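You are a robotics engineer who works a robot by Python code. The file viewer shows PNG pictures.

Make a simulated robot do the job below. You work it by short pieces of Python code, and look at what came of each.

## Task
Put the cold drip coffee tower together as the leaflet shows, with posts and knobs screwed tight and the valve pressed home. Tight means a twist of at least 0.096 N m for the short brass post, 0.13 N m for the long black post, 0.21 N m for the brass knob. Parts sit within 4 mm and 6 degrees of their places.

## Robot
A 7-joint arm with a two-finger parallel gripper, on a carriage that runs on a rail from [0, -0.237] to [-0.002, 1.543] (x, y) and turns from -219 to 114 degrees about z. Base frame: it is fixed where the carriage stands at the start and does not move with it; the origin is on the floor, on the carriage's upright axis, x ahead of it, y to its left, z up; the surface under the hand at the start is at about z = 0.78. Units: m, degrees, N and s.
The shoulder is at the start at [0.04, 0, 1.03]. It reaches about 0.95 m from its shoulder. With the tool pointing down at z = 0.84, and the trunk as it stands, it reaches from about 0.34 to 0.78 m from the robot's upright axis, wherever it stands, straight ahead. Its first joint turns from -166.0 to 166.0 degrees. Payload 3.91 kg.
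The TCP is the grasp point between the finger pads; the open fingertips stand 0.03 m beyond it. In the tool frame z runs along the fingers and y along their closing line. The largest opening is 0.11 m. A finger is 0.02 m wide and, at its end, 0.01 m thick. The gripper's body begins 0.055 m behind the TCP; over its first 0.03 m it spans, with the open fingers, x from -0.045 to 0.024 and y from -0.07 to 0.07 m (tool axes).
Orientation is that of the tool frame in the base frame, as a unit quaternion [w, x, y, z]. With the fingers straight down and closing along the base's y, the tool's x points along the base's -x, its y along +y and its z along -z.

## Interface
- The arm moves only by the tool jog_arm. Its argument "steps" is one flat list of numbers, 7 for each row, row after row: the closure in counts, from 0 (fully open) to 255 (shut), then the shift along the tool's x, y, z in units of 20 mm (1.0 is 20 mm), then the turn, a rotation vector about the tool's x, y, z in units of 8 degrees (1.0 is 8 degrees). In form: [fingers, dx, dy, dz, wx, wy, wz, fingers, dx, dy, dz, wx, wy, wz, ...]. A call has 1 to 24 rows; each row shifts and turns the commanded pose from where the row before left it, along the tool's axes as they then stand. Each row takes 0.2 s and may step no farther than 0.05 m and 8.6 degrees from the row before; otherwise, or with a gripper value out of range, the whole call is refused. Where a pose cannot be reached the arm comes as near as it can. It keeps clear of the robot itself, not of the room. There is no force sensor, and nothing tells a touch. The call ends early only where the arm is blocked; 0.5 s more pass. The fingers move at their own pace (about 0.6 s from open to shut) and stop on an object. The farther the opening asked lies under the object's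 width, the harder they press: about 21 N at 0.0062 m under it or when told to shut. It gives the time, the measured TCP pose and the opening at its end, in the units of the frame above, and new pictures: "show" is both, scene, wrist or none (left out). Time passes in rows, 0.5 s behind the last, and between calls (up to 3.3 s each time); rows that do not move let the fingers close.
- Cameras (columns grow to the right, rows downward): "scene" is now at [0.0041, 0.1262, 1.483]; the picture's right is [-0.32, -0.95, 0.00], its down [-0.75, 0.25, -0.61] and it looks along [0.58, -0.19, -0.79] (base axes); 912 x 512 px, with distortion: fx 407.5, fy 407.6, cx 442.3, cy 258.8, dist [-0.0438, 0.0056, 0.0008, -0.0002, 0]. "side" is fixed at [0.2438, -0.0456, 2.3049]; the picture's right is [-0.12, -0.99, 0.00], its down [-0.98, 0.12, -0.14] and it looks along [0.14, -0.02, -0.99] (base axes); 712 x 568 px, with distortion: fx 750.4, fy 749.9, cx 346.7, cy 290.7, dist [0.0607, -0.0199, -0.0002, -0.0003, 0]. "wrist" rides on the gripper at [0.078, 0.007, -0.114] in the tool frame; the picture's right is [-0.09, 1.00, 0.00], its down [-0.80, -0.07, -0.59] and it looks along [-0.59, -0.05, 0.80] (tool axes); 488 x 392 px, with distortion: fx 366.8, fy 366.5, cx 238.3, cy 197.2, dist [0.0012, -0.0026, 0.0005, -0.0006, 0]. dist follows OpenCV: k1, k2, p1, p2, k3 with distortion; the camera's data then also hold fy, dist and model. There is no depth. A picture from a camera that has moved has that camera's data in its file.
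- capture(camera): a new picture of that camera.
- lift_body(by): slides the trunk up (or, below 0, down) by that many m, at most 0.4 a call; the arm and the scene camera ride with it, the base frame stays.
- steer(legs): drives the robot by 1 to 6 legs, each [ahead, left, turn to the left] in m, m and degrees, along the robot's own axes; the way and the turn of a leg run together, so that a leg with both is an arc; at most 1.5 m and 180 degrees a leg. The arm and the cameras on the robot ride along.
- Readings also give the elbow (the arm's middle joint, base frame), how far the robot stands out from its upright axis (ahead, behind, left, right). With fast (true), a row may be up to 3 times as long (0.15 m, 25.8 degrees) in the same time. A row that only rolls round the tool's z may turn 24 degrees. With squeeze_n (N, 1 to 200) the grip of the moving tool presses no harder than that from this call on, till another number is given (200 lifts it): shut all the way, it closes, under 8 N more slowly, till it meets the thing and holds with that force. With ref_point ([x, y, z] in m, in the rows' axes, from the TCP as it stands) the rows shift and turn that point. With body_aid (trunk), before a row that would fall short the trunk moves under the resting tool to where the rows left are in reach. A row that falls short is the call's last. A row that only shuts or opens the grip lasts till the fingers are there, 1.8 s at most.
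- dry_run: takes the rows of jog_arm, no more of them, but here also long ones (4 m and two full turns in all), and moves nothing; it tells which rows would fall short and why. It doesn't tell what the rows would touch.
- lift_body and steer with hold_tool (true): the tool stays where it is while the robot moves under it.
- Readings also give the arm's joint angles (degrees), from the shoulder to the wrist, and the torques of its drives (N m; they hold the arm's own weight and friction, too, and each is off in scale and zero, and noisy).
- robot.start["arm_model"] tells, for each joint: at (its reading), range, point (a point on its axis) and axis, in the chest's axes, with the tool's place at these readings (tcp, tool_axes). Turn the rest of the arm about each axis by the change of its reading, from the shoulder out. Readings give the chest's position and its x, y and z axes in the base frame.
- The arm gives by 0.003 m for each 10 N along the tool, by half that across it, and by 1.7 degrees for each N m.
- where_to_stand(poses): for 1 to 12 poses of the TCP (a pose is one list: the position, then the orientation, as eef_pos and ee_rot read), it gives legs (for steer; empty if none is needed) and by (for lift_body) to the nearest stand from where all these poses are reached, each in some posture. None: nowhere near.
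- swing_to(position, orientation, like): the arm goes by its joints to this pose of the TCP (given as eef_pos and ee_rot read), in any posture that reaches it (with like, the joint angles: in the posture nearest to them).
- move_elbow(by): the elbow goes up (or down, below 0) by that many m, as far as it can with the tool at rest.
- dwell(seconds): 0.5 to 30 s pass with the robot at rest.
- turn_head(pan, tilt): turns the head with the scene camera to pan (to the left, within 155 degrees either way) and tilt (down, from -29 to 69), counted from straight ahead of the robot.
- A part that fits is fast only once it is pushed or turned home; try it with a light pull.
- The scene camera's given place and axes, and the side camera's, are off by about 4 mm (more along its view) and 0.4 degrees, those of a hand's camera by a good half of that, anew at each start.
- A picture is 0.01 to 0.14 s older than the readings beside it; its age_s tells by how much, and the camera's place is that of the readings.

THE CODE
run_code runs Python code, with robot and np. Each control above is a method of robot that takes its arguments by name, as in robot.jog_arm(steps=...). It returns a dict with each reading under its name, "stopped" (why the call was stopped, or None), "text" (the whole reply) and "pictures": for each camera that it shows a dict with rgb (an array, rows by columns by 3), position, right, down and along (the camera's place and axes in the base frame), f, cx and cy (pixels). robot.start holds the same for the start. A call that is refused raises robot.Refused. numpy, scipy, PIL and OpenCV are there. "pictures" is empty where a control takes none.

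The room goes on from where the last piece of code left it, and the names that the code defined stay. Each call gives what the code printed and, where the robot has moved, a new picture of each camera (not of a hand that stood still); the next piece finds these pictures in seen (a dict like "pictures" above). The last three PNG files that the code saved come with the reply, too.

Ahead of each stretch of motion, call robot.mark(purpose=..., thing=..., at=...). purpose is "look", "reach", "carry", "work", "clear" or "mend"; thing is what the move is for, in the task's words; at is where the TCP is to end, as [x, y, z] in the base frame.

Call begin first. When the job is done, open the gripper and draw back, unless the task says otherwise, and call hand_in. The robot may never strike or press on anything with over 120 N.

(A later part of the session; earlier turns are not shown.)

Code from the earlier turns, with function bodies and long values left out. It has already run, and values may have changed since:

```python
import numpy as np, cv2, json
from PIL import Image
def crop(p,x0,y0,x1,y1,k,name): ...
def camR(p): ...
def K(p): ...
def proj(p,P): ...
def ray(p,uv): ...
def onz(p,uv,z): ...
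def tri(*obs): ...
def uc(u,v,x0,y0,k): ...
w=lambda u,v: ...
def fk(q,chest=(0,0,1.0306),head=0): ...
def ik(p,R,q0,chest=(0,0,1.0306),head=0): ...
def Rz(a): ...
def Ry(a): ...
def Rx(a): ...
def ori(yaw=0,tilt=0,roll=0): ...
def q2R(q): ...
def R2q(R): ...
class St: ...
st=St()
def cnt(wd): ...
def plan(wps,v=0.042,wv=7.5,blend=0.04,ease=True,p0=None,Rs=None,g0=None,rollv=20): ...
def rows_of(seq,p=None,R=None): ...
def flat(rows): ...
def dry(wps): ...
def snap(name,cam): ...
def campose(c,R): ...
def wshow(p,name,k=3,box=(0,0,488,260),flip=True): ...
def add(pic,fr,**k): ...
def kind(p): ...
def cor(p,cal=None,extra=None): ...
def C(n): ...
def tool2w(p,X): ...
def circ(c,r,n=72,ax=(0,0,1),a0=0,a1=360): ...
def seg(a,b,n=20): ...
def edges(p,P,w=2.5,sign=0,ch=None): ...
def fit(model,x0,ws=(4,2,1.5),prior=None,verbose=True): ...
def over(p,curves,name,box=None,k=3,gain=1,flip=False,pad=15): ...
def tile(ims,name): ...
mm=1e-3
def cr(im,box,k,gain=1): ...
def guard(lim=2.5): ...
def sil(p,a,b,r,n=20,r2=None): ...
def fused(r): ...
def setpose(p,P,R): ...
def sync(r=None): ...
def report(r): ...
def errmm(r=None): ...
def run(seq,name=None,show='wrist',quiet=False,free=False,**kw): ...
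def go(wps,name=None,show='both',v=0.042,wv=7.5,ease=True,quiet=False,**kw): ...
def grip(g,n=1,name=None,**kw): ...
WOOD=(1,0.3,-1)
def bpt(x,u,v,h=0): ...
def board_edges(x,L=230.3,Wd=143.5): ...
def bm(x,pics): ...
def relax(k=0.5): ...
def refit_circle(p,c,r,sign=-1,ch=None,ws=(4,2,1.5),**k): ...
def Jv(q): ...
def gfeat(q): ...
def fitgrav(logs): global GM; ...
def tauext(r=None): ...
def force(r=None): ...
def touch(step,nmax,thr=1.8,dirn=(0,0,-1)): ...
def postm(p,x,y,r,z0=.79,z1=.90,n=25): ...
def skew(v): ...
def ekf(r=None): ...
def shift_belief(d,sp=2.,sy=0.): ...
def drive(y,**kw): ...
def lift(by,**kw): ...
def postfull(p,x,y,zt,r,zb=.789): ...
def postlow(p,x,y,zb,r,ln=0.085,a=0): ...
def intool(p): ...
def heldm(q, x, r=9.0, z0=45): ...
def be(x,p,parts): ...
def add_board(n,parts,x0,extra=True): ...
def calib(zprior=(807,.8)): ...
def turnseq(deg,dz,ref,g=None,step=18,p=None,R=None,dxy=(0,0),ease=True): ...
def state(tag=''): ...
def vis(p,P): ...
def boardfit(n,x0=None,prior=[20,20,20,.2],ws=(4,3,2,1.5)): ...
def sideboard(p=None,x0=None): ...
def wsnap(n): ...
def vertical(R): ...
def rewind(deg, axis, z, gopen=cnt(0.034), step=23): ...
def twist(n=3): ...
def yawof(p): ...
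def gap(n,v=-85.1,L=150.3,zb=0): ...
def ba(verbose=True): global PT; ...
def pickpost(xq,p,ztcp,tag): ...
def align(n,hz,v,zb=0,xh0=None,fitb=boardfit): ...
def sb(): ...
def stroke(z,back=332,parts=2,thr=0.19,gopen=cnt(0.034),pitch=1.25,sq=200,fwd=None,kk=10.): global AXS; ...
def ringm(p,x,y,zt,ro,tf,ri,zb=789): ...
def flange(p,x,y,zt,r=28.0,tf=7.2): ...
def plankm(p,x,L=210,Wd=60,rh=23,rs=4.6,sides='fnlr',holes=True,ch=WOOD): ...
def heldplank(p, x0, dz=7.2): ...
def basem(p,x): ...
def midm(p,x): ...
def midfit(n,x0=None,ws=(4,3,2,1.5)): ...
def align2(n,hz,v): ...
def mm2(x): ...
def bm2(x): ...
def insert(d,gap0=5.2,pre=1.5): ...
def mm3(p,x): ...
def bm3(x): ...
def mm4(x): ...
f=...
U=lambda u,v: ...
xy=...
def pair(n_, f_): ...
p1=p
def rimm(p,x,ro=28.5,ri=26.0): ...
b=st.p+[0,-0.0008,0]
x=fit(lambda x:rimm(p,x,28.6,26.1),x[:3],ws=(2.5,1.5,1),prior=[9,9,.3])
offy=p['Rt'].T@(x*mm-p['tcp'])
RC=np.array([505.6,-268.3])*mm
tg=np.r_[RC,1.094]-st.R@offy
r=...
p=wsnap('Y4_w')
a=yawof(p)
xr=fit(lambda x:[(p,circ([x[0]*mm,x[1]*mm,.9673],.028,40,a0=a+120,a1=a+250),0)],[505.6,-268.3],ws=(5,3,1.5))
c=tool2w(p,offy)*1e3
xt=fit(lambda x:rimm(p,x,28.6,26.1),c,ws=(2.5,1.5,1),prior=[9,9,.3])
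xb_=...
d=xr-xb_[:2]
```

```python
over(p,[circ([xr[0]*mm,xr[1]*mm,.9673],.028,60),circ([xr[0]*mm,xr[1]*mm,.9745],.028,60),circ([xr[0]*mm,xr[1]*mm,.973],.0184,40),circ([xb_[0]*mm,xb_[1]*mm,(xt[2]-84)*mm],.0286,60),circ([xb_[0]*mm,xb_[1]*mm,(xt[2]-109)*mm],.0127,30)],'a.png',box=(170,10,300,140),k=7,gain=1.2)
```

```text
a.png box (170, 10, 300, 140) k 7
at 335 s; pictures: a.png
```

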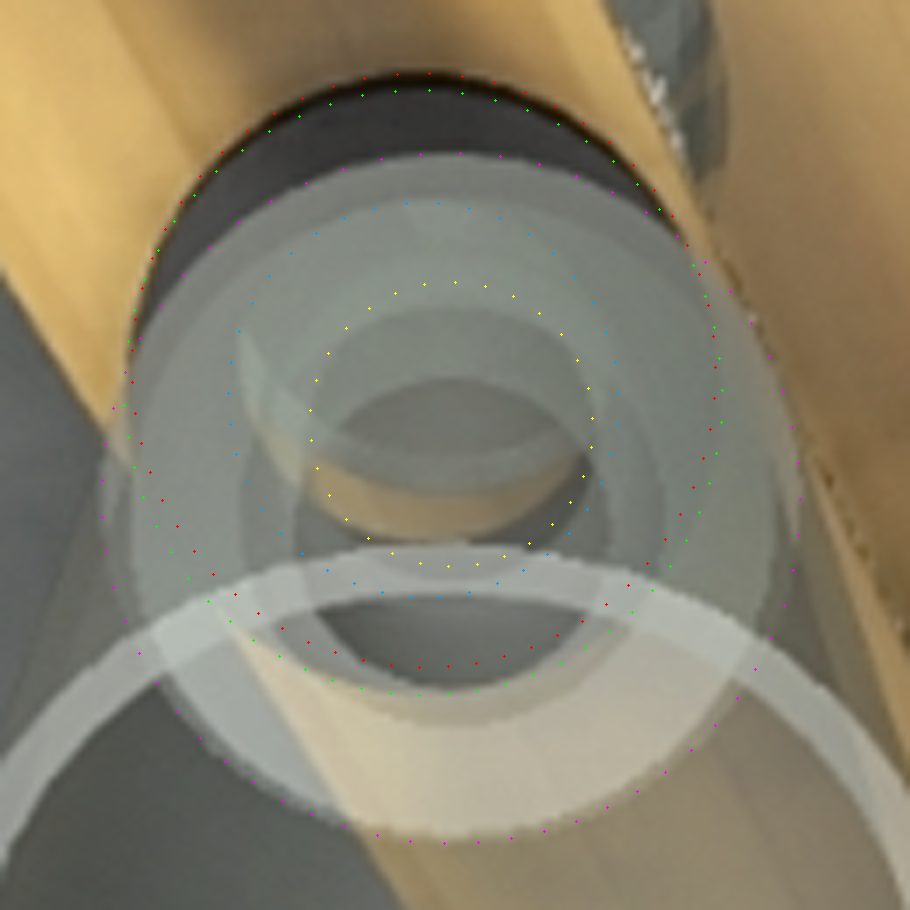

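```python
b=st.p+np.r_[-3.3*mm,0,0]
go([(b+[0,0,-0.006],),(b+[0,0,-0.023],)],v=0.007,quiet=True);f=state()
if f[2]<1.:
    go([(b+[0,0,-0.034],)],v=0.007,quiet=True);f=state()
    if f[2]<0.5: touch(2,4,thr=0.8)
p=wsnap('Y5_w');xt=fit(lambda x:rimm(p,x,28.6,26.1),tool2w(p,offy)*1e3,ws=(2.5,1.5,1),prior=[9,9,.3])
```

```text
j7 52.6 z 1083.6 err [-0.3  0.2  0.4] yawerr -0.14 F [-0.72  1.11 -1.29 -0.17 -0.12] t7 -0.04 w 0.0564
 j7 52.3 z 1074.0 err [ 0.2 -0.2  1.8] yawerr -0.0 F [ 0.92 -2.45  0.62  0.24  0.18] t7 -0.06 w 0.0564
fit [ 503.44 -268.43 1062.41] n 144 med 0.12
at 337 s; pictures: scene, wrist, side
```

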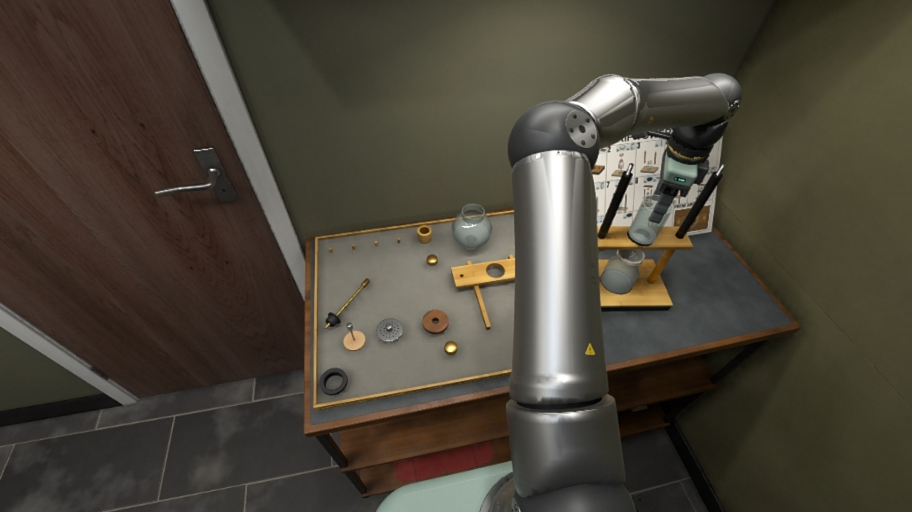

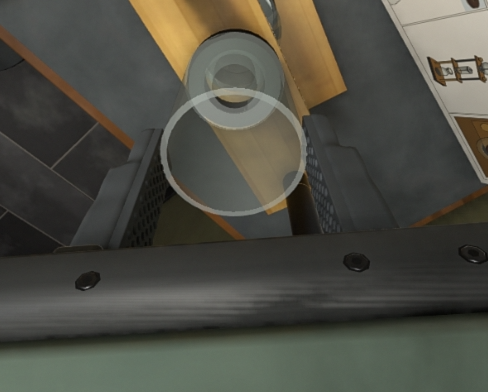

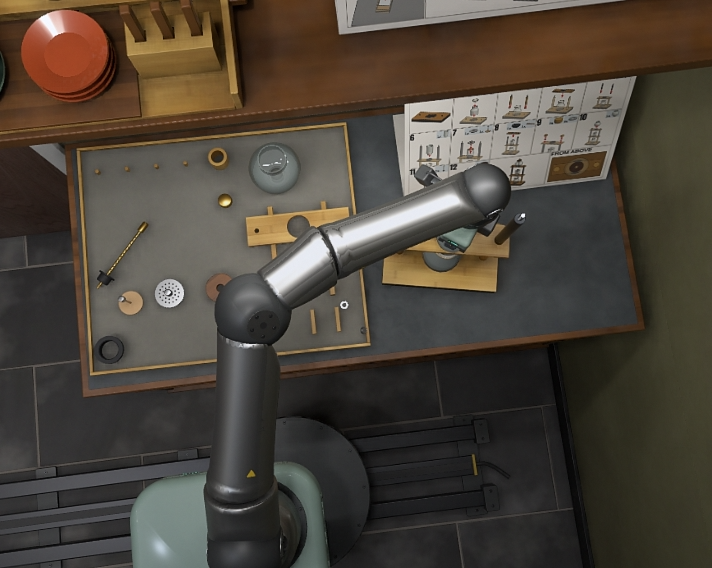

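```python
run([(st.p+[0,0,-0.002],st.R,st.g)],quiet=True);f=state();zc=fused(st.last)[0][2]
assert f[2]>2.5
CY=np.array([503.5,-268.4,zc*1e3-11.7]);print(CY)
robot.mark(purpose='clear',thing='glass cylinder',at=[0.503,-0.268,1.13])
b=st.p+[0,0,0.003]
run([(b,st.R,255),(b,st.R,cnt(0.074)),(b,st.R,cnt(0.074))],quiet=True)
robot.mark(purpose='reach',thing='filter disc',at=[0.479,0.365,0.88])
r=go([(np.r_[b[:2],1.135],None,None,0.025),((0.42,-0.245,1.14),),((0.42,-0.10,1.13),None,cnt(0.05)),((0.47,0.33,0.97),None,cnt(0.036)),((0.479,0.365,0.945),),((0.479,0.365,0.925),None,None,0.02)]);print(ekf().round(2))
p=wsnap('T1_w');Image.fromarray(cr(p,(150,0,330,150),7,1.2)).save('a.png')
```

```text
j7 52.2 z 1073.5 err [ 0.2 -0.2  3.4] yawerr -0.07 F [ 0.37 -0.66  7.    0.08  0.1 ] t7 -0.04 w 0.0564
[ 503.5    -268.4    1061.8215]
t 343.8 pos [477.3 364.4 923.1] err [-1.7 -0.6 -1.9] rot [-0.33 -0.31  0.16] w 0.0364 q [-76.0, 67.6, -69.7, 108.0, 72.8, 64.6, 100.8] tau [-0.35, -17.89, -8.65, -3.04, 0.14, -0.15, -0.13]
[-1.08 -0.37 -1.18 -0.04 -0.03  0.05]
at 344 s; pictures: scene, wrist, side, a.png
```

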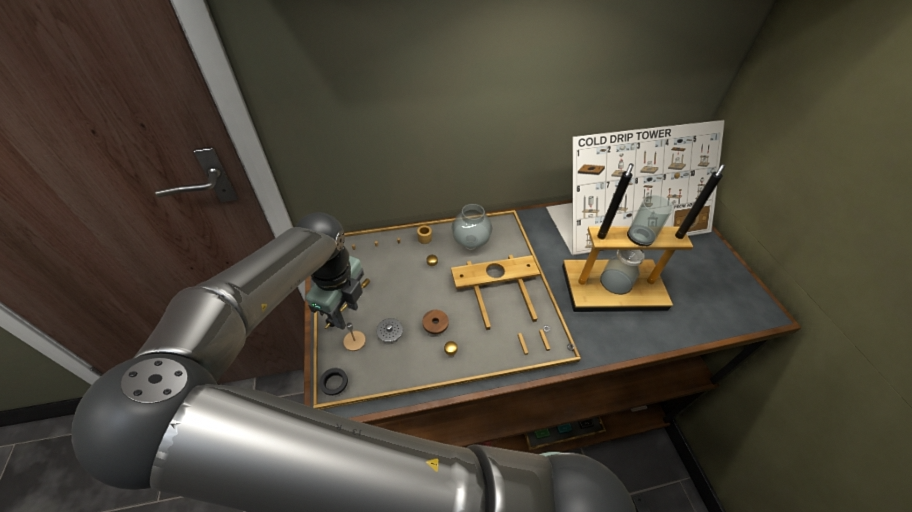

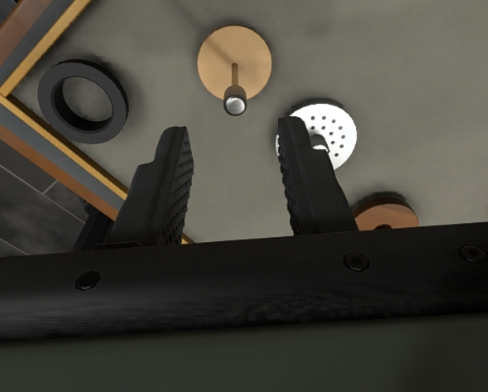

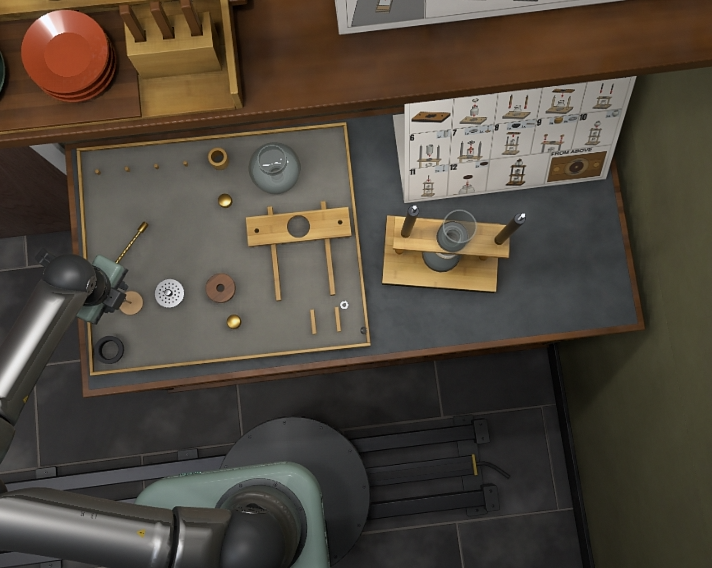

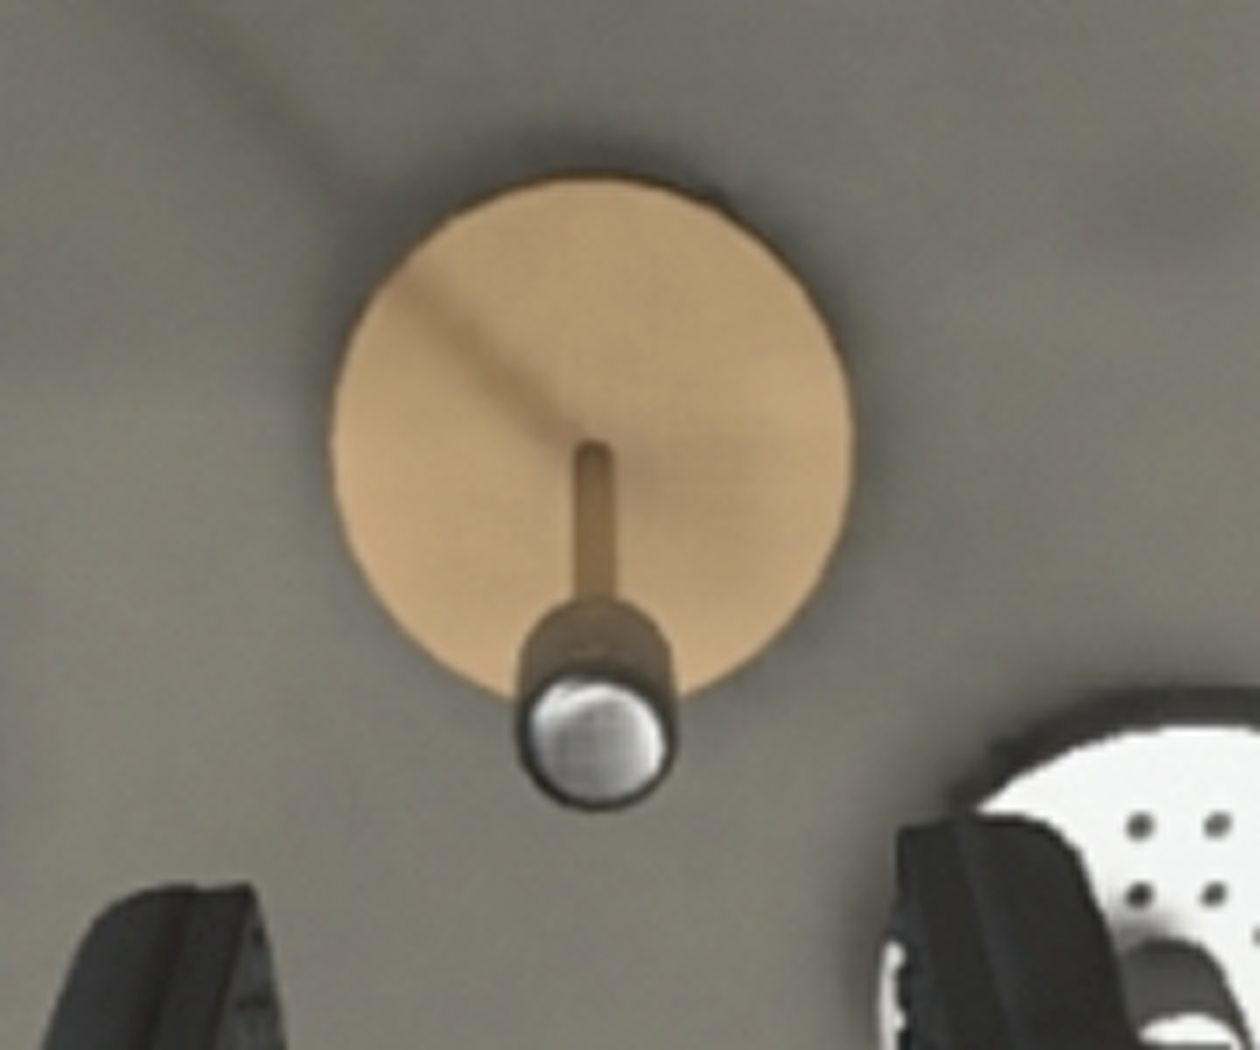

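```python
U=lambda u,v:uc(u,v,150,0,7);a=yawof(p)
g=onz(p,U(593,447),.793)*1e3
xd=fit(lambda x:[(p,circ([x[0]*mm,x[1]*mm,.793],x[2]*mm,60,a0=a+25,a1=a+335),0,WOOD)],[g[0],g[1],24.5],ws=(3,1.5,1))
def zon(p,uv,axis,off=0):
    a=yawof(p);u=np.array([np.cos(np.radians(a)),np.sin(np.radians(a)),0]);d=ray(p,uv);t=((np.r_[np.array(axis[:2])*mm,0]-p['position'])@u+off*mm)/(d@u);return (p['position']+t*d)[2]*1e3
zt=zon(p,U(597,738),xd);rk=np.linalg.norm(onz(p,U(515,728),zt*mm)-onz(p,U(679,728),zt*mm))/2*1e3
print('knob top',zt,zon(p,U(597,811),xd,rk),'r',rk,'knob bottom',zon(p,U(595,596),xd,-rk),'disc bottom',zon(p,U(590,167),xd,-xd[2]))
```

```text
fit [479.38 364.17  24.11] n 60 med 0.01
knob top 858.509922571181 857.8338559921796 r 5.913488001578599 knob bottom 845.8169982435994 disc bottom 788.217133778568
at 344 s; pictures: none, as the robot has not moved
```

```python
b=st.p+np.r_[xd[:2]*mm-p['tcp'][:2],0]
go([(np.r_[b[:2],0.905],None,cnt(0.03)),(np.r_[b[:2],0.879],)],v=0.018);guard();ekf()
p=wsnap('T2_w');a=yawof(p)
def discm(p,x,r=24.1): a=yawof(p);return [(p,circ(np.array(x[:3])*mm,r*mm,50,a0=a+60,a1=a+300),0,WOOD)]
x=fit(lambda x:discm(p,x),[xd[0],xd[1],793],ws=(4,2,1),prior=[9,9,.2]);rel=x-p['tcp']*1e3;print(rel);assert np.abs(rel[:2]).max()<2
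r=grip(255);assert 0.008<r['width']<0.014
p=wsnap('T3_w');x=fit(lambda x:discm(p,x),x,ws=(3,2,1),prior=[9,9,.2]);offd=p['Rt'].T@(x*mm-p['tcp']);print(offd*1e3)
tg=np.r_[CY[:2]*mm,1.076]-st.R@offd
robot.mark(purpose='carry',thing='filter disc',at=[tg[0],tg[1],1.0715])
r=go([(st.p+[0,0,0.04],None,None,0.025),((0.455,0.25,1.05),),((0.425,-0.11,1.185),),((0.425,-0.245,1.185),),((tg[0]-.008,tg[1]+.002,1.182),None,None,0.03),(tg,None,None,0.02)]);print(ekf().round(2))
p=wsnap('T4_w');x=fit(lambda x:discm(p,x),tool2w(p,offd)*1e3,ws=(3,2,1),prior=[9,9,.2])
xr=fit(lambda y:[(p,circ([y[0]*mm,y[1]*mm,CY[2]*mm],r_*mm,40,a0=a+100,a1=a+260),0) for r_ in(28.6,26.1)],CY[:2],ws=(2.5,1.5,1))
print('d',xr-x[:2])
over(p,[circ(x*mm,.0241),circ(np.r_[xr,CY[2]]*mm,.0286),circ(np.r_[xr,CY[2]]*mm,.0261)],'a.png',k=7)
```

```text
t 345.0 pos [478.5 363.9 878.5] err [-0.9 -0.8 -0.5] rot [-0.33 -0.22  0.06] w 0.0304 q [-74.1, 71.1, -65.4, 107.2, 77.1, 61.4, 99.3] tau [0.78, -17.83, -8.1, -2.66, 0.1, -0.06, 0.02]
fit [479.99 364.49 793.54] n 53 med 0.12
[  0.9059  -0.1162 -84.4594]
t 345.6 pos [478.7 364.4 878.6] err [-0.4 -0.  -0.1] rot [-0.2  -0.2   0.09] w 0.0108 q [-74.1, 71.1, -65.4, 107.1, 77.1, 61.5, 99.3] tau [-0.08, -18.0, -8.21, -2.47, 0.16, -0.08, -0.1]
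fit [479.86 364.71 793.56] n 53 med 0.11
[ 0.3204  0.0433 84.5761]
t 350.7 pos [ 505.6 -268.8 1161.2] err [ 2.4 -0.3  0.6] rot [-0.32 -0.2   0.05] w 0.0108 q [7.1, 52.8, -69.7, 68.9, 48.5, 87.2, 56.7] tau [-0.48, -20.38, -6.64, -6.35, 0.18, -0.11, -0.11]
[ 1.54 -0.14  0.39 -0.02 -0.    0.05]
fit [ 506.63 -268.54 1076.69] n 50 med 0.11
fit [ 503.22 -268.99] n 77 med 0.11
d [-3.404  -0.4504]
a.png box (165, 20, 293, 146) k 7
at 351 s; pictures: scene, wrist, side, a.png
```

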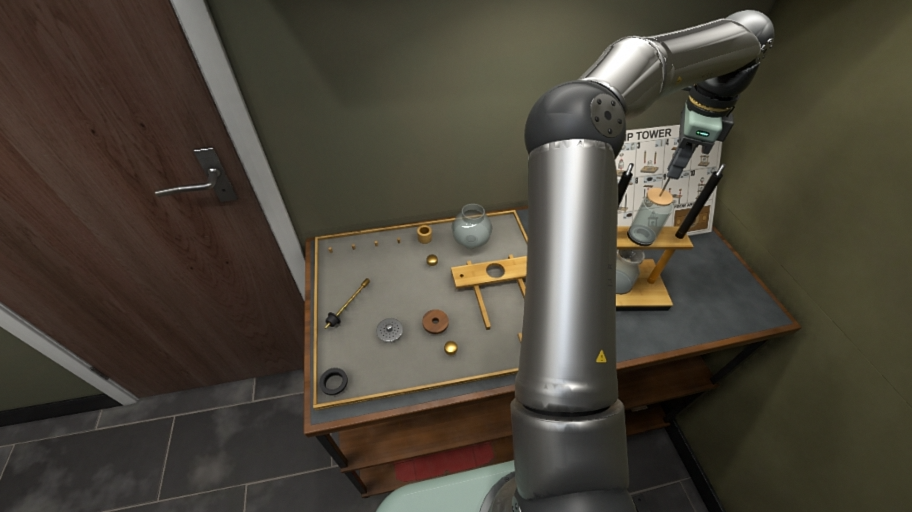

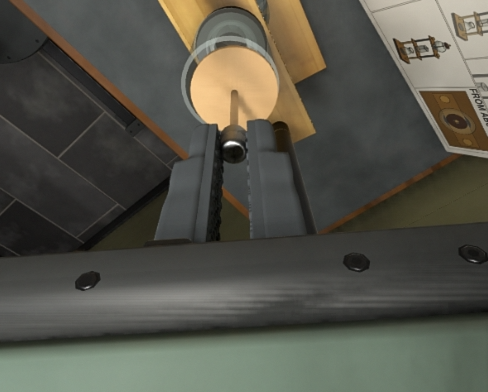

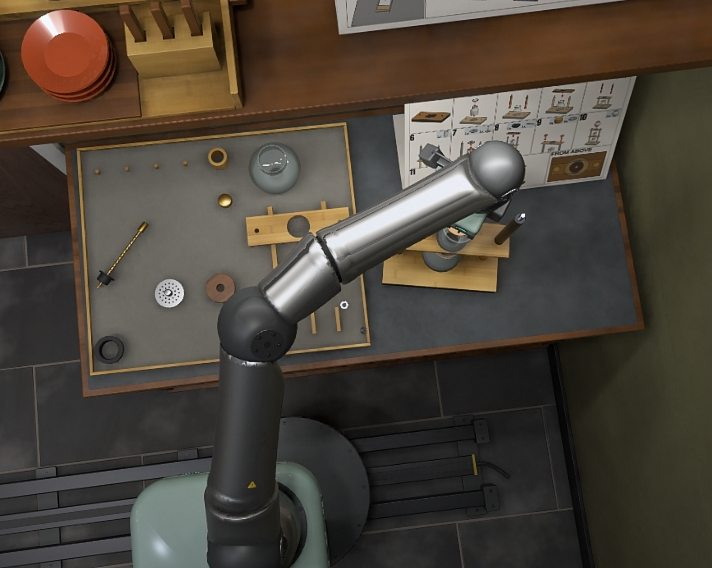

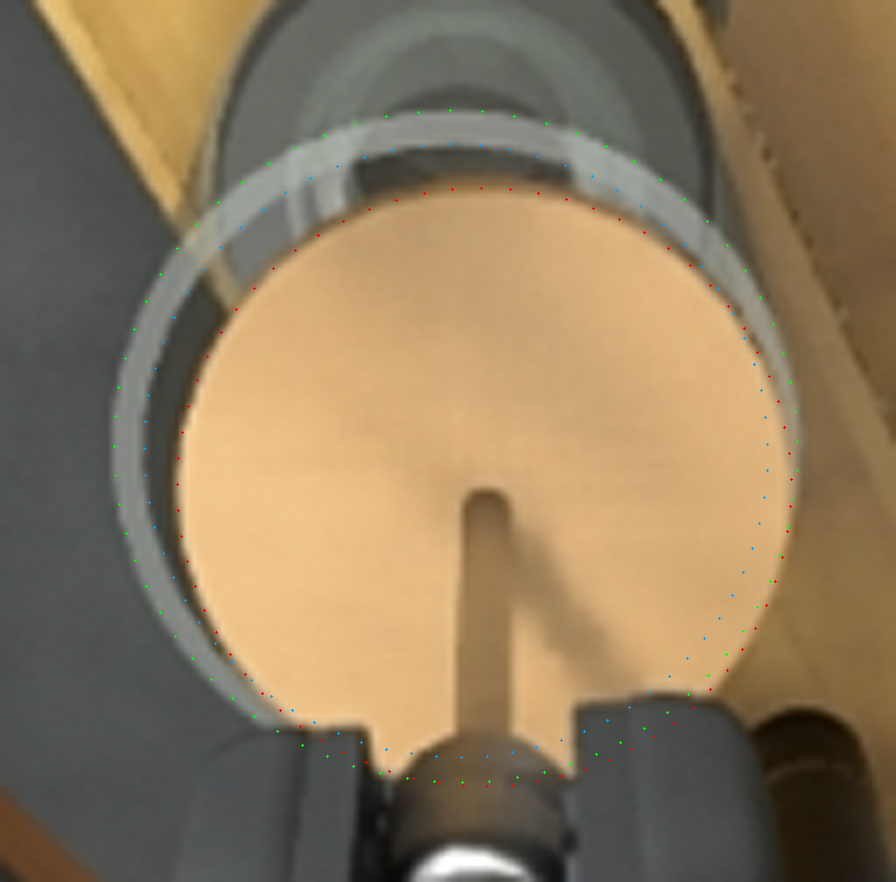

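```python
b=st.p+np.r_[-3.4*mm,-.45*mm,0]
go([(b+[0,0,-0.005],),(b+[0,0,-0.017],)],v=0.008,quiet=True);f=state();assert f[2]<2
go([(b+[0,0,-0.088],)],v=0.014,quiet=True);f=state()
if f[2]<1.5: touch(2,4,thr=1.5)
p=wsnap('T5_w');x=fit(lambda x:discm(p,x),tool2w(p,offd)*1e3,ws=(3,2,1),prior=[9,9,.2])
```

```text
j7 55.5 z 1144.5 err [0.6 0.5 0.6] yawerr -0.04 F [ 1.21 -1.35 -0.7   0.3   0.17] t7 -0.04 w 0.0108
 j7 52.8 z 1074.4 err [1.2 0.1 1.4] yawerr -0.0 F [ 0.74 -0.75 -0.17  0.13  0.23] t7 -0.02 w 0.0108
  z cmd 1071.0 err [1.1 0.1 1.8] F [ 0.96  0.01 -0.46  0.07  0.22 -0.01]
  z cmd 1069.0 err [ 1.1 -0.1  1.6] F [ 0.38 -0.2   0.28  0.09  0.09 -0.02]
  z cmd 1067.0 err [ 1.3 -0.6  1. ] F [ 0.5  -0.15  0.48  0.08  0.17  0.05]
  z cmd 1065.0 err [ 0.7 -0.8  1.8] F [-0.12  0.92  2.96 -0.06 -0.01 -0.02]
fit [ 503.25 -269.48  980.64] n 53 med 0.14
at 356 s; pictures: scene, wrist, side
```

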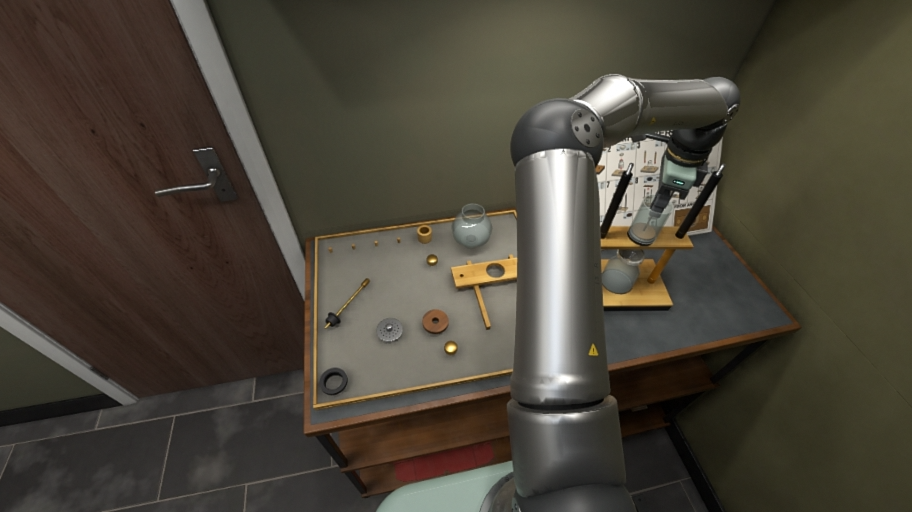

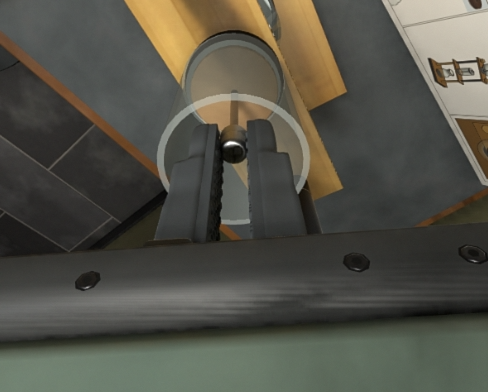

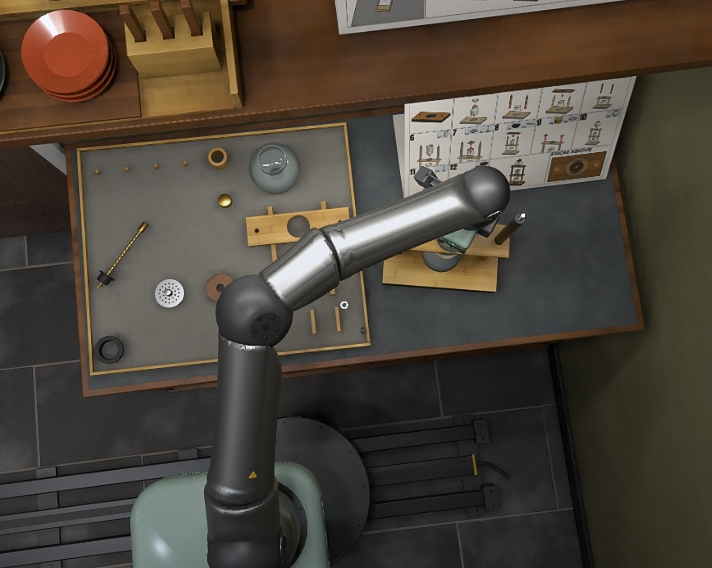

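```python
robot.mark(purpose='clear',thing='filter disc',at=[0.503,-0.268,1.13])
b=st.p+[0,0,0.001]
run([(b,st.R,cnt(0.0165))]*2)
robot.mark(purpose='reach',thing='perforated lid',at=[0.489,0.286,0.835])
r=go([(np.r_[b[:2],1.135],None,None,0.02),((0.43,-0.245,1.14),),((0.425,-0.10,1.12),ori(-110),cnt(0.03)),((0.48,0.25,0.93),ori(-80),cnt(0.036)),((0.489,0.286,0.90),),((0.489,0.286,0.88),None,None,0.02)]);print(ekf().round(2))
p=wsnap('U1_w');Image.fromarray(cr(p,(160,20,320,180),7,1.1)).save('a.png')
```

```text
t 356.2 pos [ 502.  -269.8 1066.7] err [ 0.7 -0.8  0.7] rot [-0.15 -0.2  -0.  ] w 0.0167 q [6.0, 57.6, -66.2, 77.6, 52.5, 77.1, 52.6] tau [-0.61, -20.35, -7.2, -5.99, 0.18, -0.1, -0.07]
t 361.1 pos [490.  286.4 880.3] err [1.  0.4 0.3] rot [-0.11 -0.15 -0.01] w 0.0356 q [-58.4, 57.5, -51.2, 111.6, 65.1, 46.2, 48.7] tau [-0.17, -17.05, -6.31, -3.33, 0.1, -0.03, 0.02]
[ 0.57  0.22  0.15 -0.   -0.01 -0.01]
at 361 s; pictures: scene, wrist, side, a.png
```

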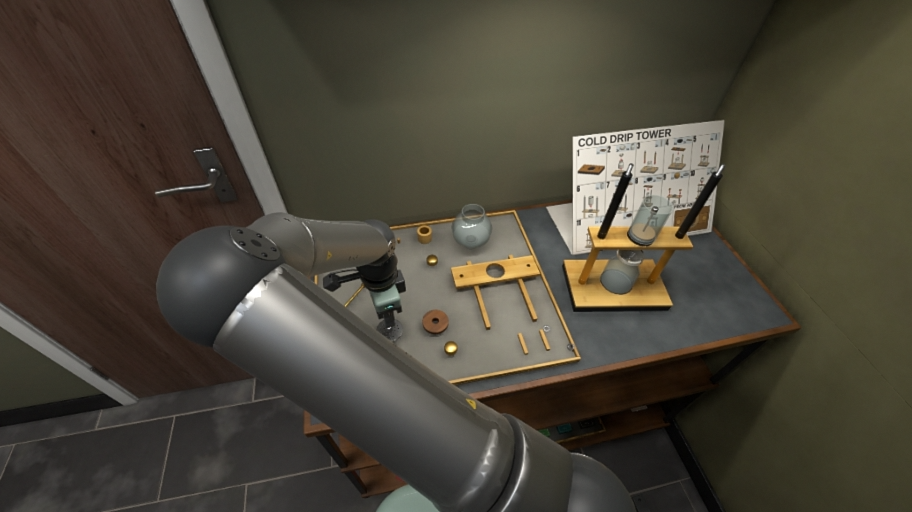

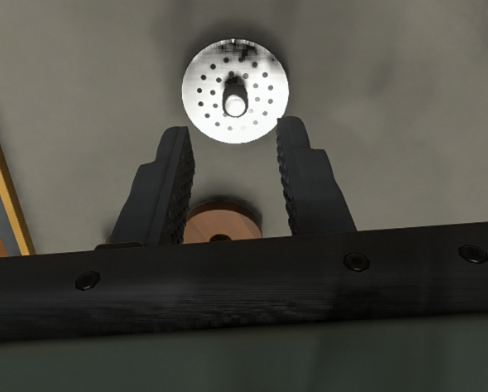

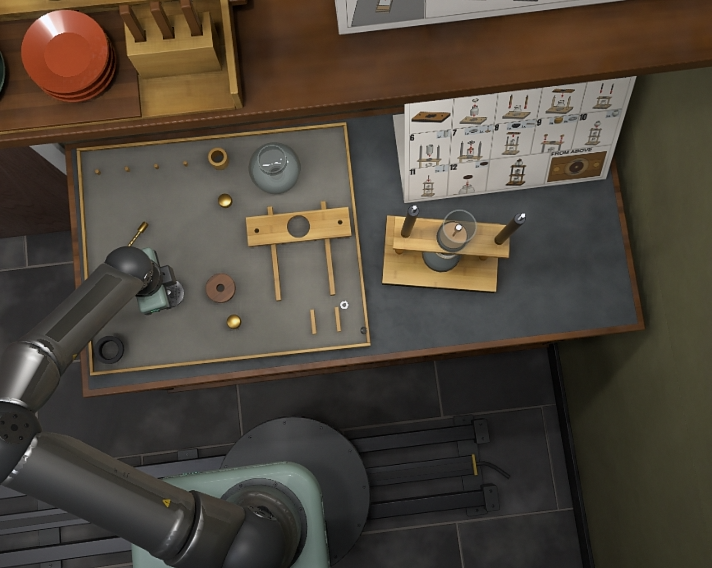

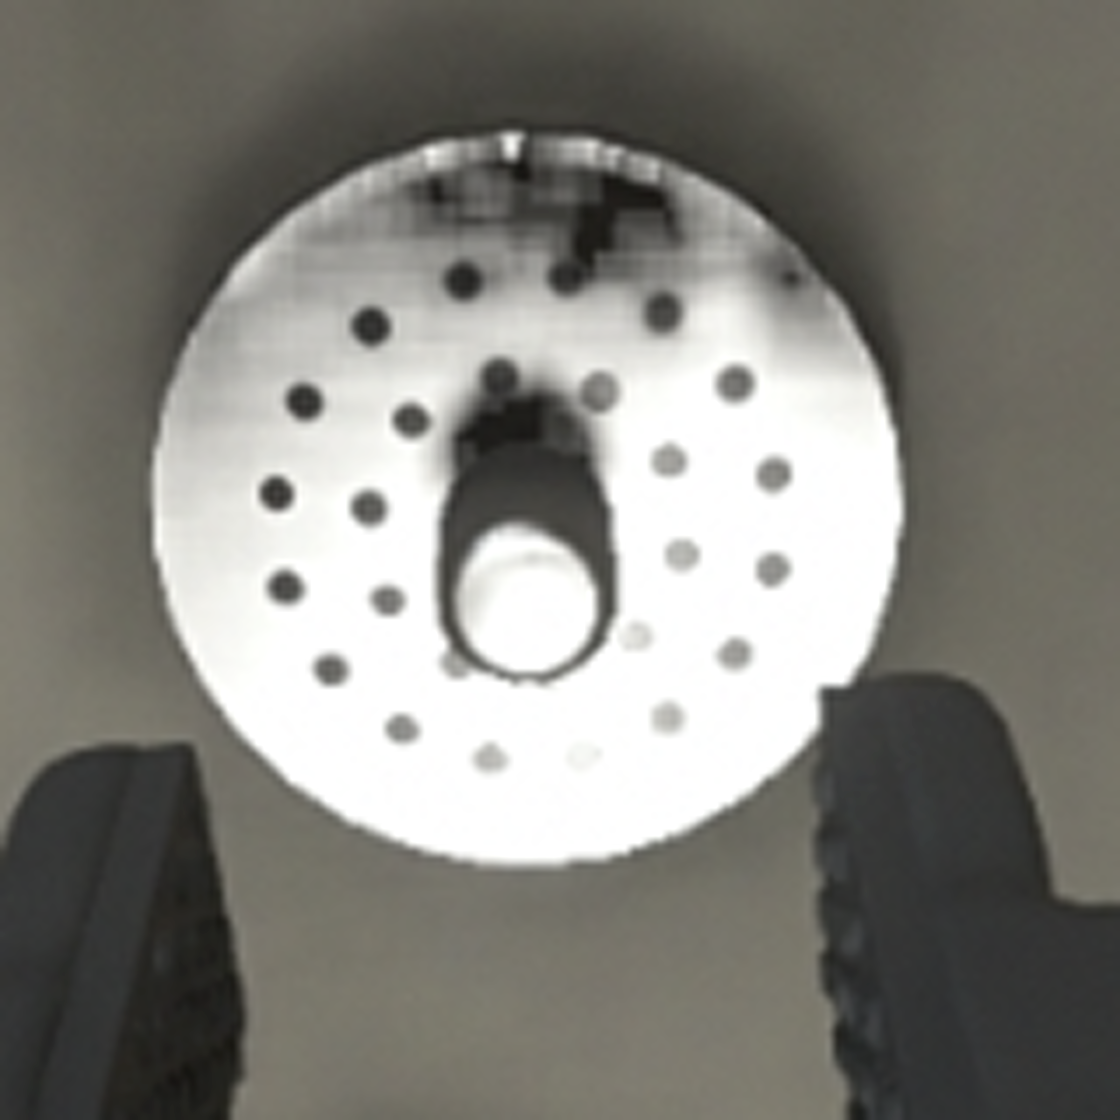

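```python
U=lambda u,v:uc(u,v,160,20,7)
def lidm(p,x,r,a0=-130,a1=130): a=yawof(p);return [(p,circ(np.array(x[:3])*mm,r*mm,50,a0=a+a0,a1=a+a1),0)]
g=onz(p,U(528,510),.799)*1e3
xl=fit(lambda x:lidm(p,x,x[3])+lidm(C('Y1_w'),[x[0]+x[4],x[1]+x[5],x[2]],x[3],-60,130)+lidm(C('T1_w'),[x[0]+x[6],x[1]+x[7],x[2]],x[3],-20,130)+lidm(C('R2_w'),[x[0]+x[8],x[1]+x[9],x[2]],x[3],130,230),[g[0],g[1],799,28.7]+[0]*6,ws=(4,3,2,1),prior=[9,9,9,9]+[.05]*6)
for z in(796,799,802):
    x=fit(lambda x:lidm(p,[x[0],x[1],z],x[2]),xl[[0,1,3]],ws=(2,1));rk=6.0
    print(z,'knob top',zon(p,U(528,685),x,rk+.3),'foot',zon(p,U(525,445),x,-rk),'r',np.linalg.norm(onz(p,U(438,590),.813)-onz(p,U(617,590),.813))*500)
```

```text
fit [490.53 286.31 797.87  29.13   0.77   0.02  -0.51  -0.99  -0.04  -0.04] n 179 med 0.12
fit [490.6  285.63  29.45] n 49 med 0.06
796 knob top 810.9232604777648 foot 793.5638605926565 r 6.547280854414989
fit [490.52 286.78  28.99] n 49 med 0.11
799 knob top 813.4746238745894 foot 796.8561712972897 r 6.547280854414989
fit [490.42 287.93  28.55] n 49 med 0.09
802 knob top 816.0420084934331 foot 800.1691559838499 r 6.547280854414989
at 361 s; pictures: none, as the robot has not moved
```

```python
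b=st.p+np.r_[np.array([490.55,286.4])*mm-p['tcp'][:2],0]
go([(np.r_[b[:2],0.855],None,cnt(0.03)),(np.r_[b[:2],0.8315],)],v=0.018);guard();ekf()
p=wsnap('U2_w')
def lidm2(p,x): return lidm(p,x,29.1,110,250)+lidm(p,x,29.1,-25,25)
x=fit(lambda x:lidm2(p,x),[490.5,286.4,798],ws=(4,2,1),prior=[9,9,.3]);rel=x-p['tcp']*1e3;print(rel);assert np.abs(rel[:2]).max()<2.2
r=grip(255);assert 0.009<r['width']<0.015
p=wsnap('U3_w');x=fit(lambda x:lidm2(p,x),x,ws=(3,2,1),prior=[9,9,.2]);offd=p['Rt'].T@(x*mm-p['tcp']);print(offd*1e3)
tg=np.r_[CY[:2]*mm+[-.001,-.0005],1.085]-st.R@offd
robot.mark(purpose='carry',thing='perforated lid',at=[tg[0],tg[1],1.097])
r=go([(st.p+[0,0,0.04],None,None,0.025),((0.46,0.19,1.0),),((0.425,-0.11,1.145),),((0.425,-0.245,1.145),),((tg[0]-.008,tg[1]+.002,1.14),None,None,0.03),(tg,None,None,0.02)]);print(ekf().round(2))
p=wsnap('U4_w');a=yawof(p);x=fit(lambda x:lidm2(p,x),tool2w(p,offd)*1e3,ws=(3,2,1),prior=[9,9,.2])
xr=fit(lambda y:[(p,circ([y[0]*mm,y[1]*mm,CY[2]*mm],r_*mm,30,a0=a+130,a1=a+230),0) for r_ in(28.6,26.1)],CY[:2],ws=(2.5,1.5,1))
print('d',xr-x[:2])
over(p,[circ(x*mm,.0291),circ(np.r_[xr,CY[2]]*mm,.0286),circ(np.r_[xr,CY[2]]*mm,.0261)],'a.png',k=6)
```

```text
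t 362.2 pos [490.4 284.6 830.8] err [ 0.1 -1.  -0.7] rot [-0.07 -0.08 -0.  ] w 0.0304 q [-54.8, 61.8, -45.7, 110.1, 69.8, 42.1, 45.5] tau [0.04, -18.28, -5.79, -2.93, 0.18, -0.12, -0.06]
fit [491.08 286.17 798.84] n 102 med 0.13
[  0.5842   0.9566 -32.3009]
t 362.8 pos [490.3 284.6 830.8] err [-0.  -0.6 -0.4] rot [-0.06 -0.08 -0.01] w 0.0125 q [-54.8, 61.8, -45.7, 110.1, 69.8, 42.1, 45.5] tau [-0.14, -18.44, -5.69, -2.78, 0.1, -0.04, -0.07]
fit [490.37 286.25 798.78] n 84 med 0.13
[ 1.0845  0.085  32.3442]
t 367.7 pos [ 501.5 -270.2 1117.7] err [-1.1 -0.2  0.4] rot [-0.08 -0.08 -0.02] w 0.0125 q [9.3, 50.3, -59.6, 73.5, 42.6, 78.8, 13.4] tau [-0.41, -20.19, -6.0, -6.26, 0.08, -0.08, -0.05]
[-0.63 -0.09  0.23 -0.01 -0.01 -0.02]
fit [ 501.94 -268.97 1085.5 ] n 74 med 0.11
fit [ 502.83 -268.67] n 57 med 0.03
d [0.8896 0.2991]
a.png box (151, 35, 315, 203) k 6
at 368 s; pictures: scene, wrist, side, a.png
```

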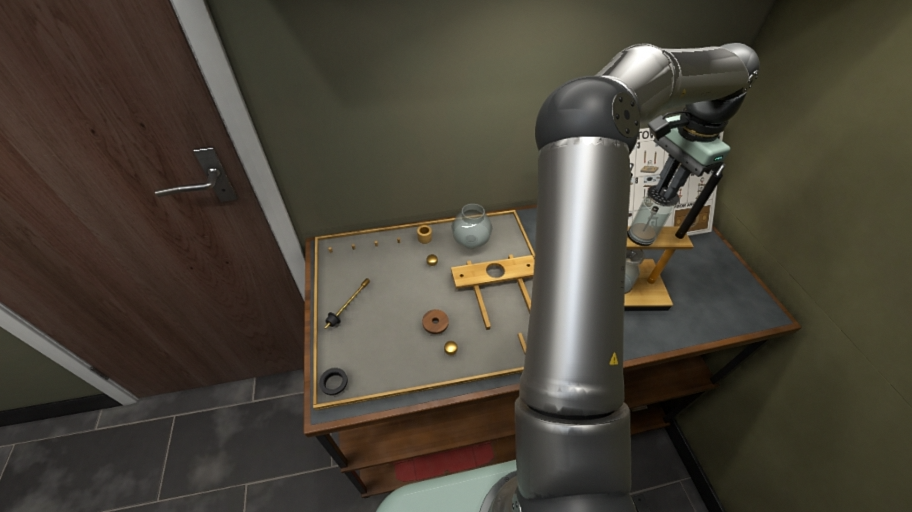

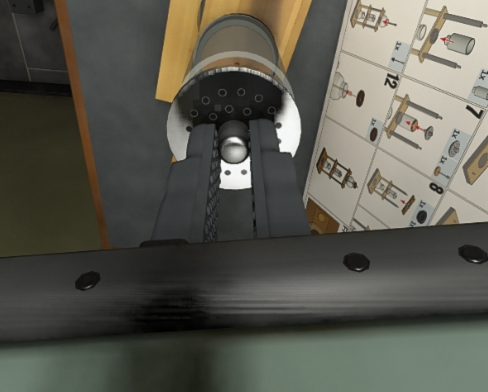

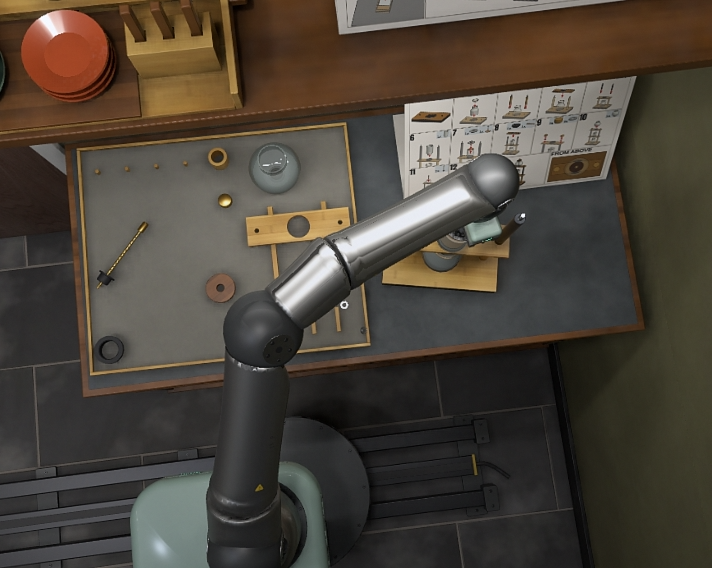

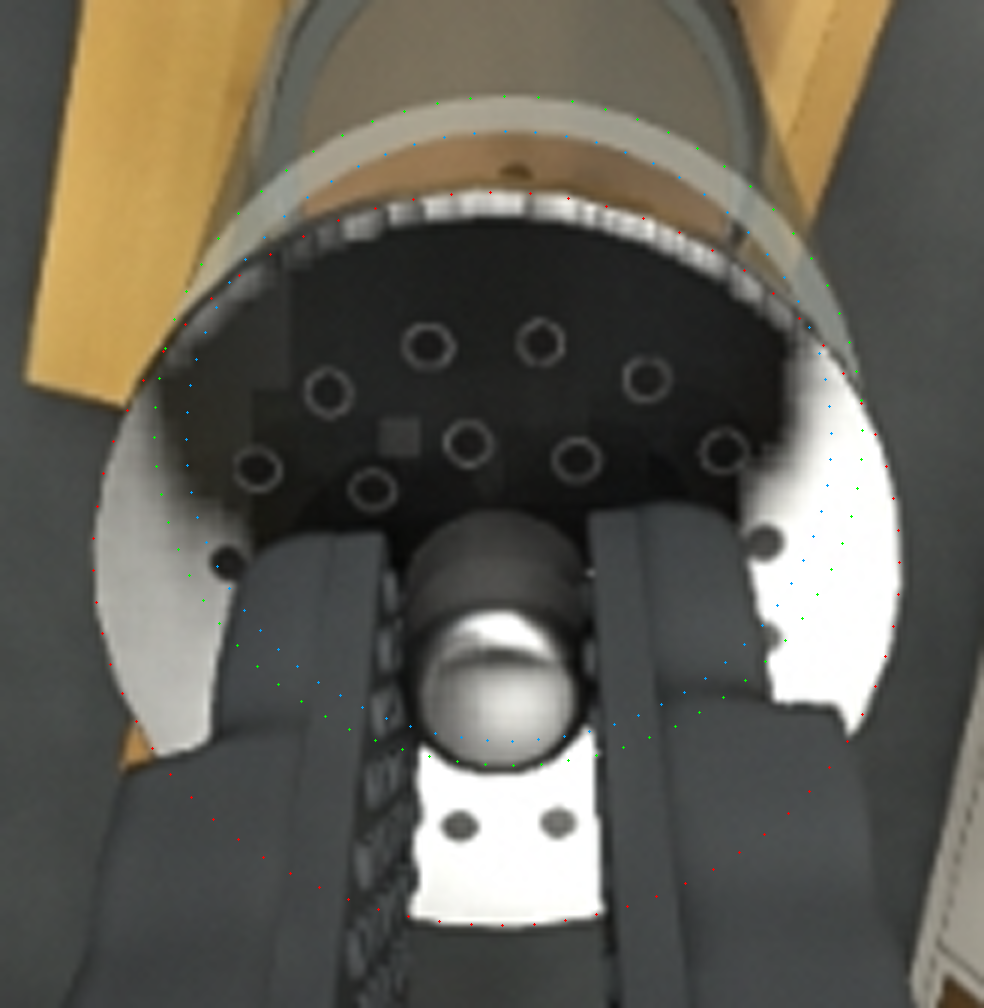

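```python
b=st.p+np.r_[.9*mm,.3*mm,0]
go([(b+[0,0,-0.008],),(b+[0,0,-0.0205],)],v=0.007,quiet=True);f=state()
if f[2]<1.5: touch(2,4,thr=1.5)
p=wsnap('U5_w');x=fit(lambda x:lidm2(p,x),tool2w(p,offd)*1e3,ws=(3,2,1),prior=[9,9,.2])
```

```text
j7 12.2 z 1096.8 err [-0.1  0.3 -0.3] yawerr 0.01 F [ 1.02 -1.46 -1.39  0.28  0.2 ] t7 -0.02 w 0.0125
  z cmd 1095.1 err [0.5 0.8 0.5] F [ 0.53  0.21  0.51 -0.    0.11  0.03]
  z cmd 1093.1 err [0.4 1.  1.9] F [ 1.07  0.56  4.15 -0.12  0.26 -0.03]
fit [ 503.63 -267.57 1063.6 ] n 81 med 0.13
at 370 s; pictures: scene, wrist, side
```

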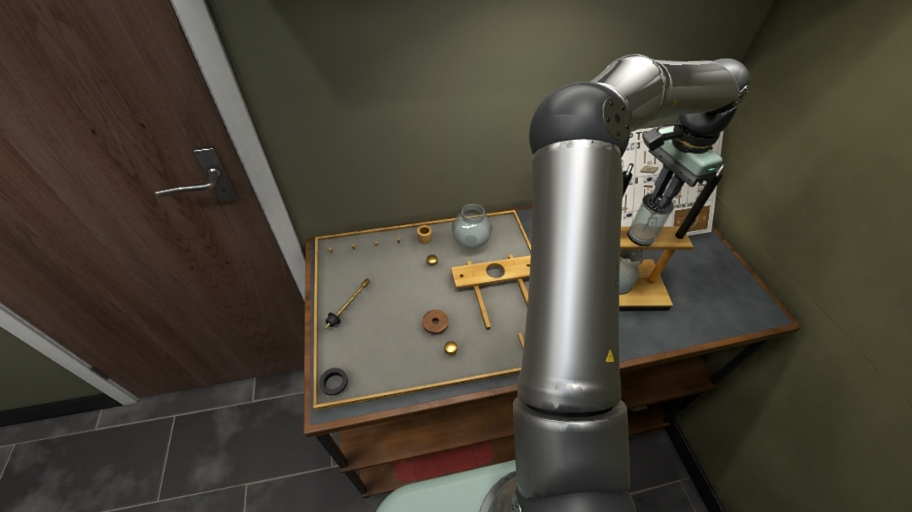

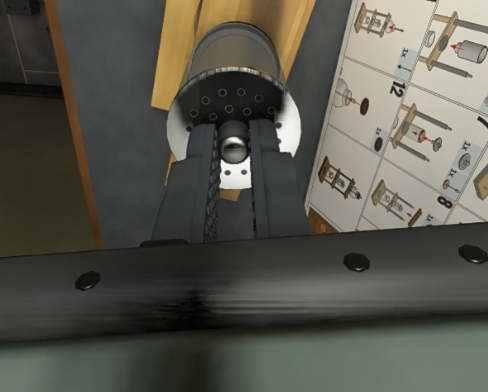

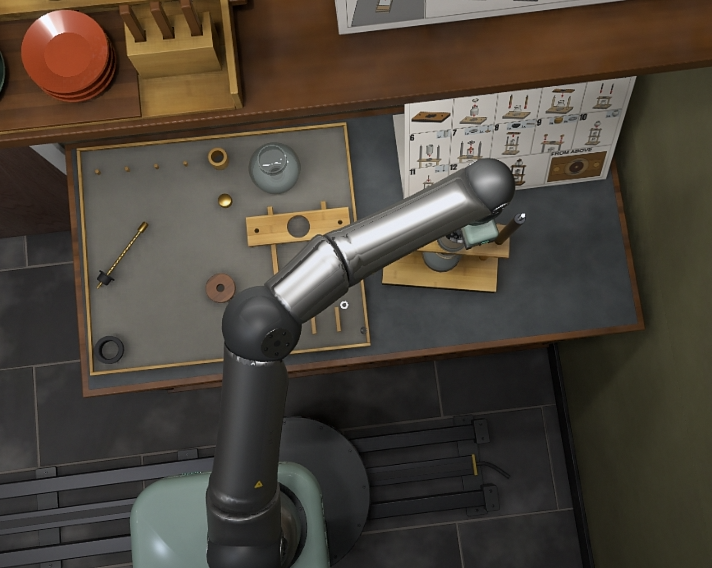

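```python
robot.mark(purpose='clear',thing='perforated lid',at=[0.503,-0.268,1.14])
b=st.p+[0,0,0.0015]
run([(b,st.R,cnt(0.03))]*2,quiet=True)
robot.mark(purpose='reach',thing='ring',at=[0.391,0.412,0.831])
r=go([(np.r_[b[:2],1.14],None,None,0.025),((0.43,-0.245,1.145),),((0.425,-0.10,1.12),ori(-85),cnt(0.05)),((0.395,0.37,0.93),ori(-90.7),cnt(0.075)),((0.391,0.412,0.895),),((0.391,0.412,0.872),None,None,0.02)]);print(ekf().round(2))
p=wsnap('V1_w')
xg=fit(lambda x:flange(p,*x),[391.5,412.5,806],ws=(6,4,3,2,1.5),prior=[9,9,.3])
over(p,[m[1] for m in flange(p,*xg)]+[seg([.3485,.36,.8],[.3485,.445,.8]),seg([.3425,.36,.8],[.3425,.445,.8])],'a.png',box=(90,0,330,180),k=5,gain=1.3)
```

```text
t 375.2 pos [391.  410.6 870.9] err [ 0.  -1.4 -1.1] rot [-0.3  -0.13 -0.16] w 0.0745 q [-80.7, 58.3, -52.9, 116.5, 70.1, 45.9, 74.2] tau [-0.05, -17.38, -6.32, -3.21, 0.25, -0.18, -0.07]
[-0.   -0.84 -0.75 -0.03 -0.01  0.  ]
fit [390.54 411.57 805.47] n 73 med 0.12
a.png box (90, 0, 330, 180) k 5
at 375 s; pictures: scene, wrist, side, a.png
```

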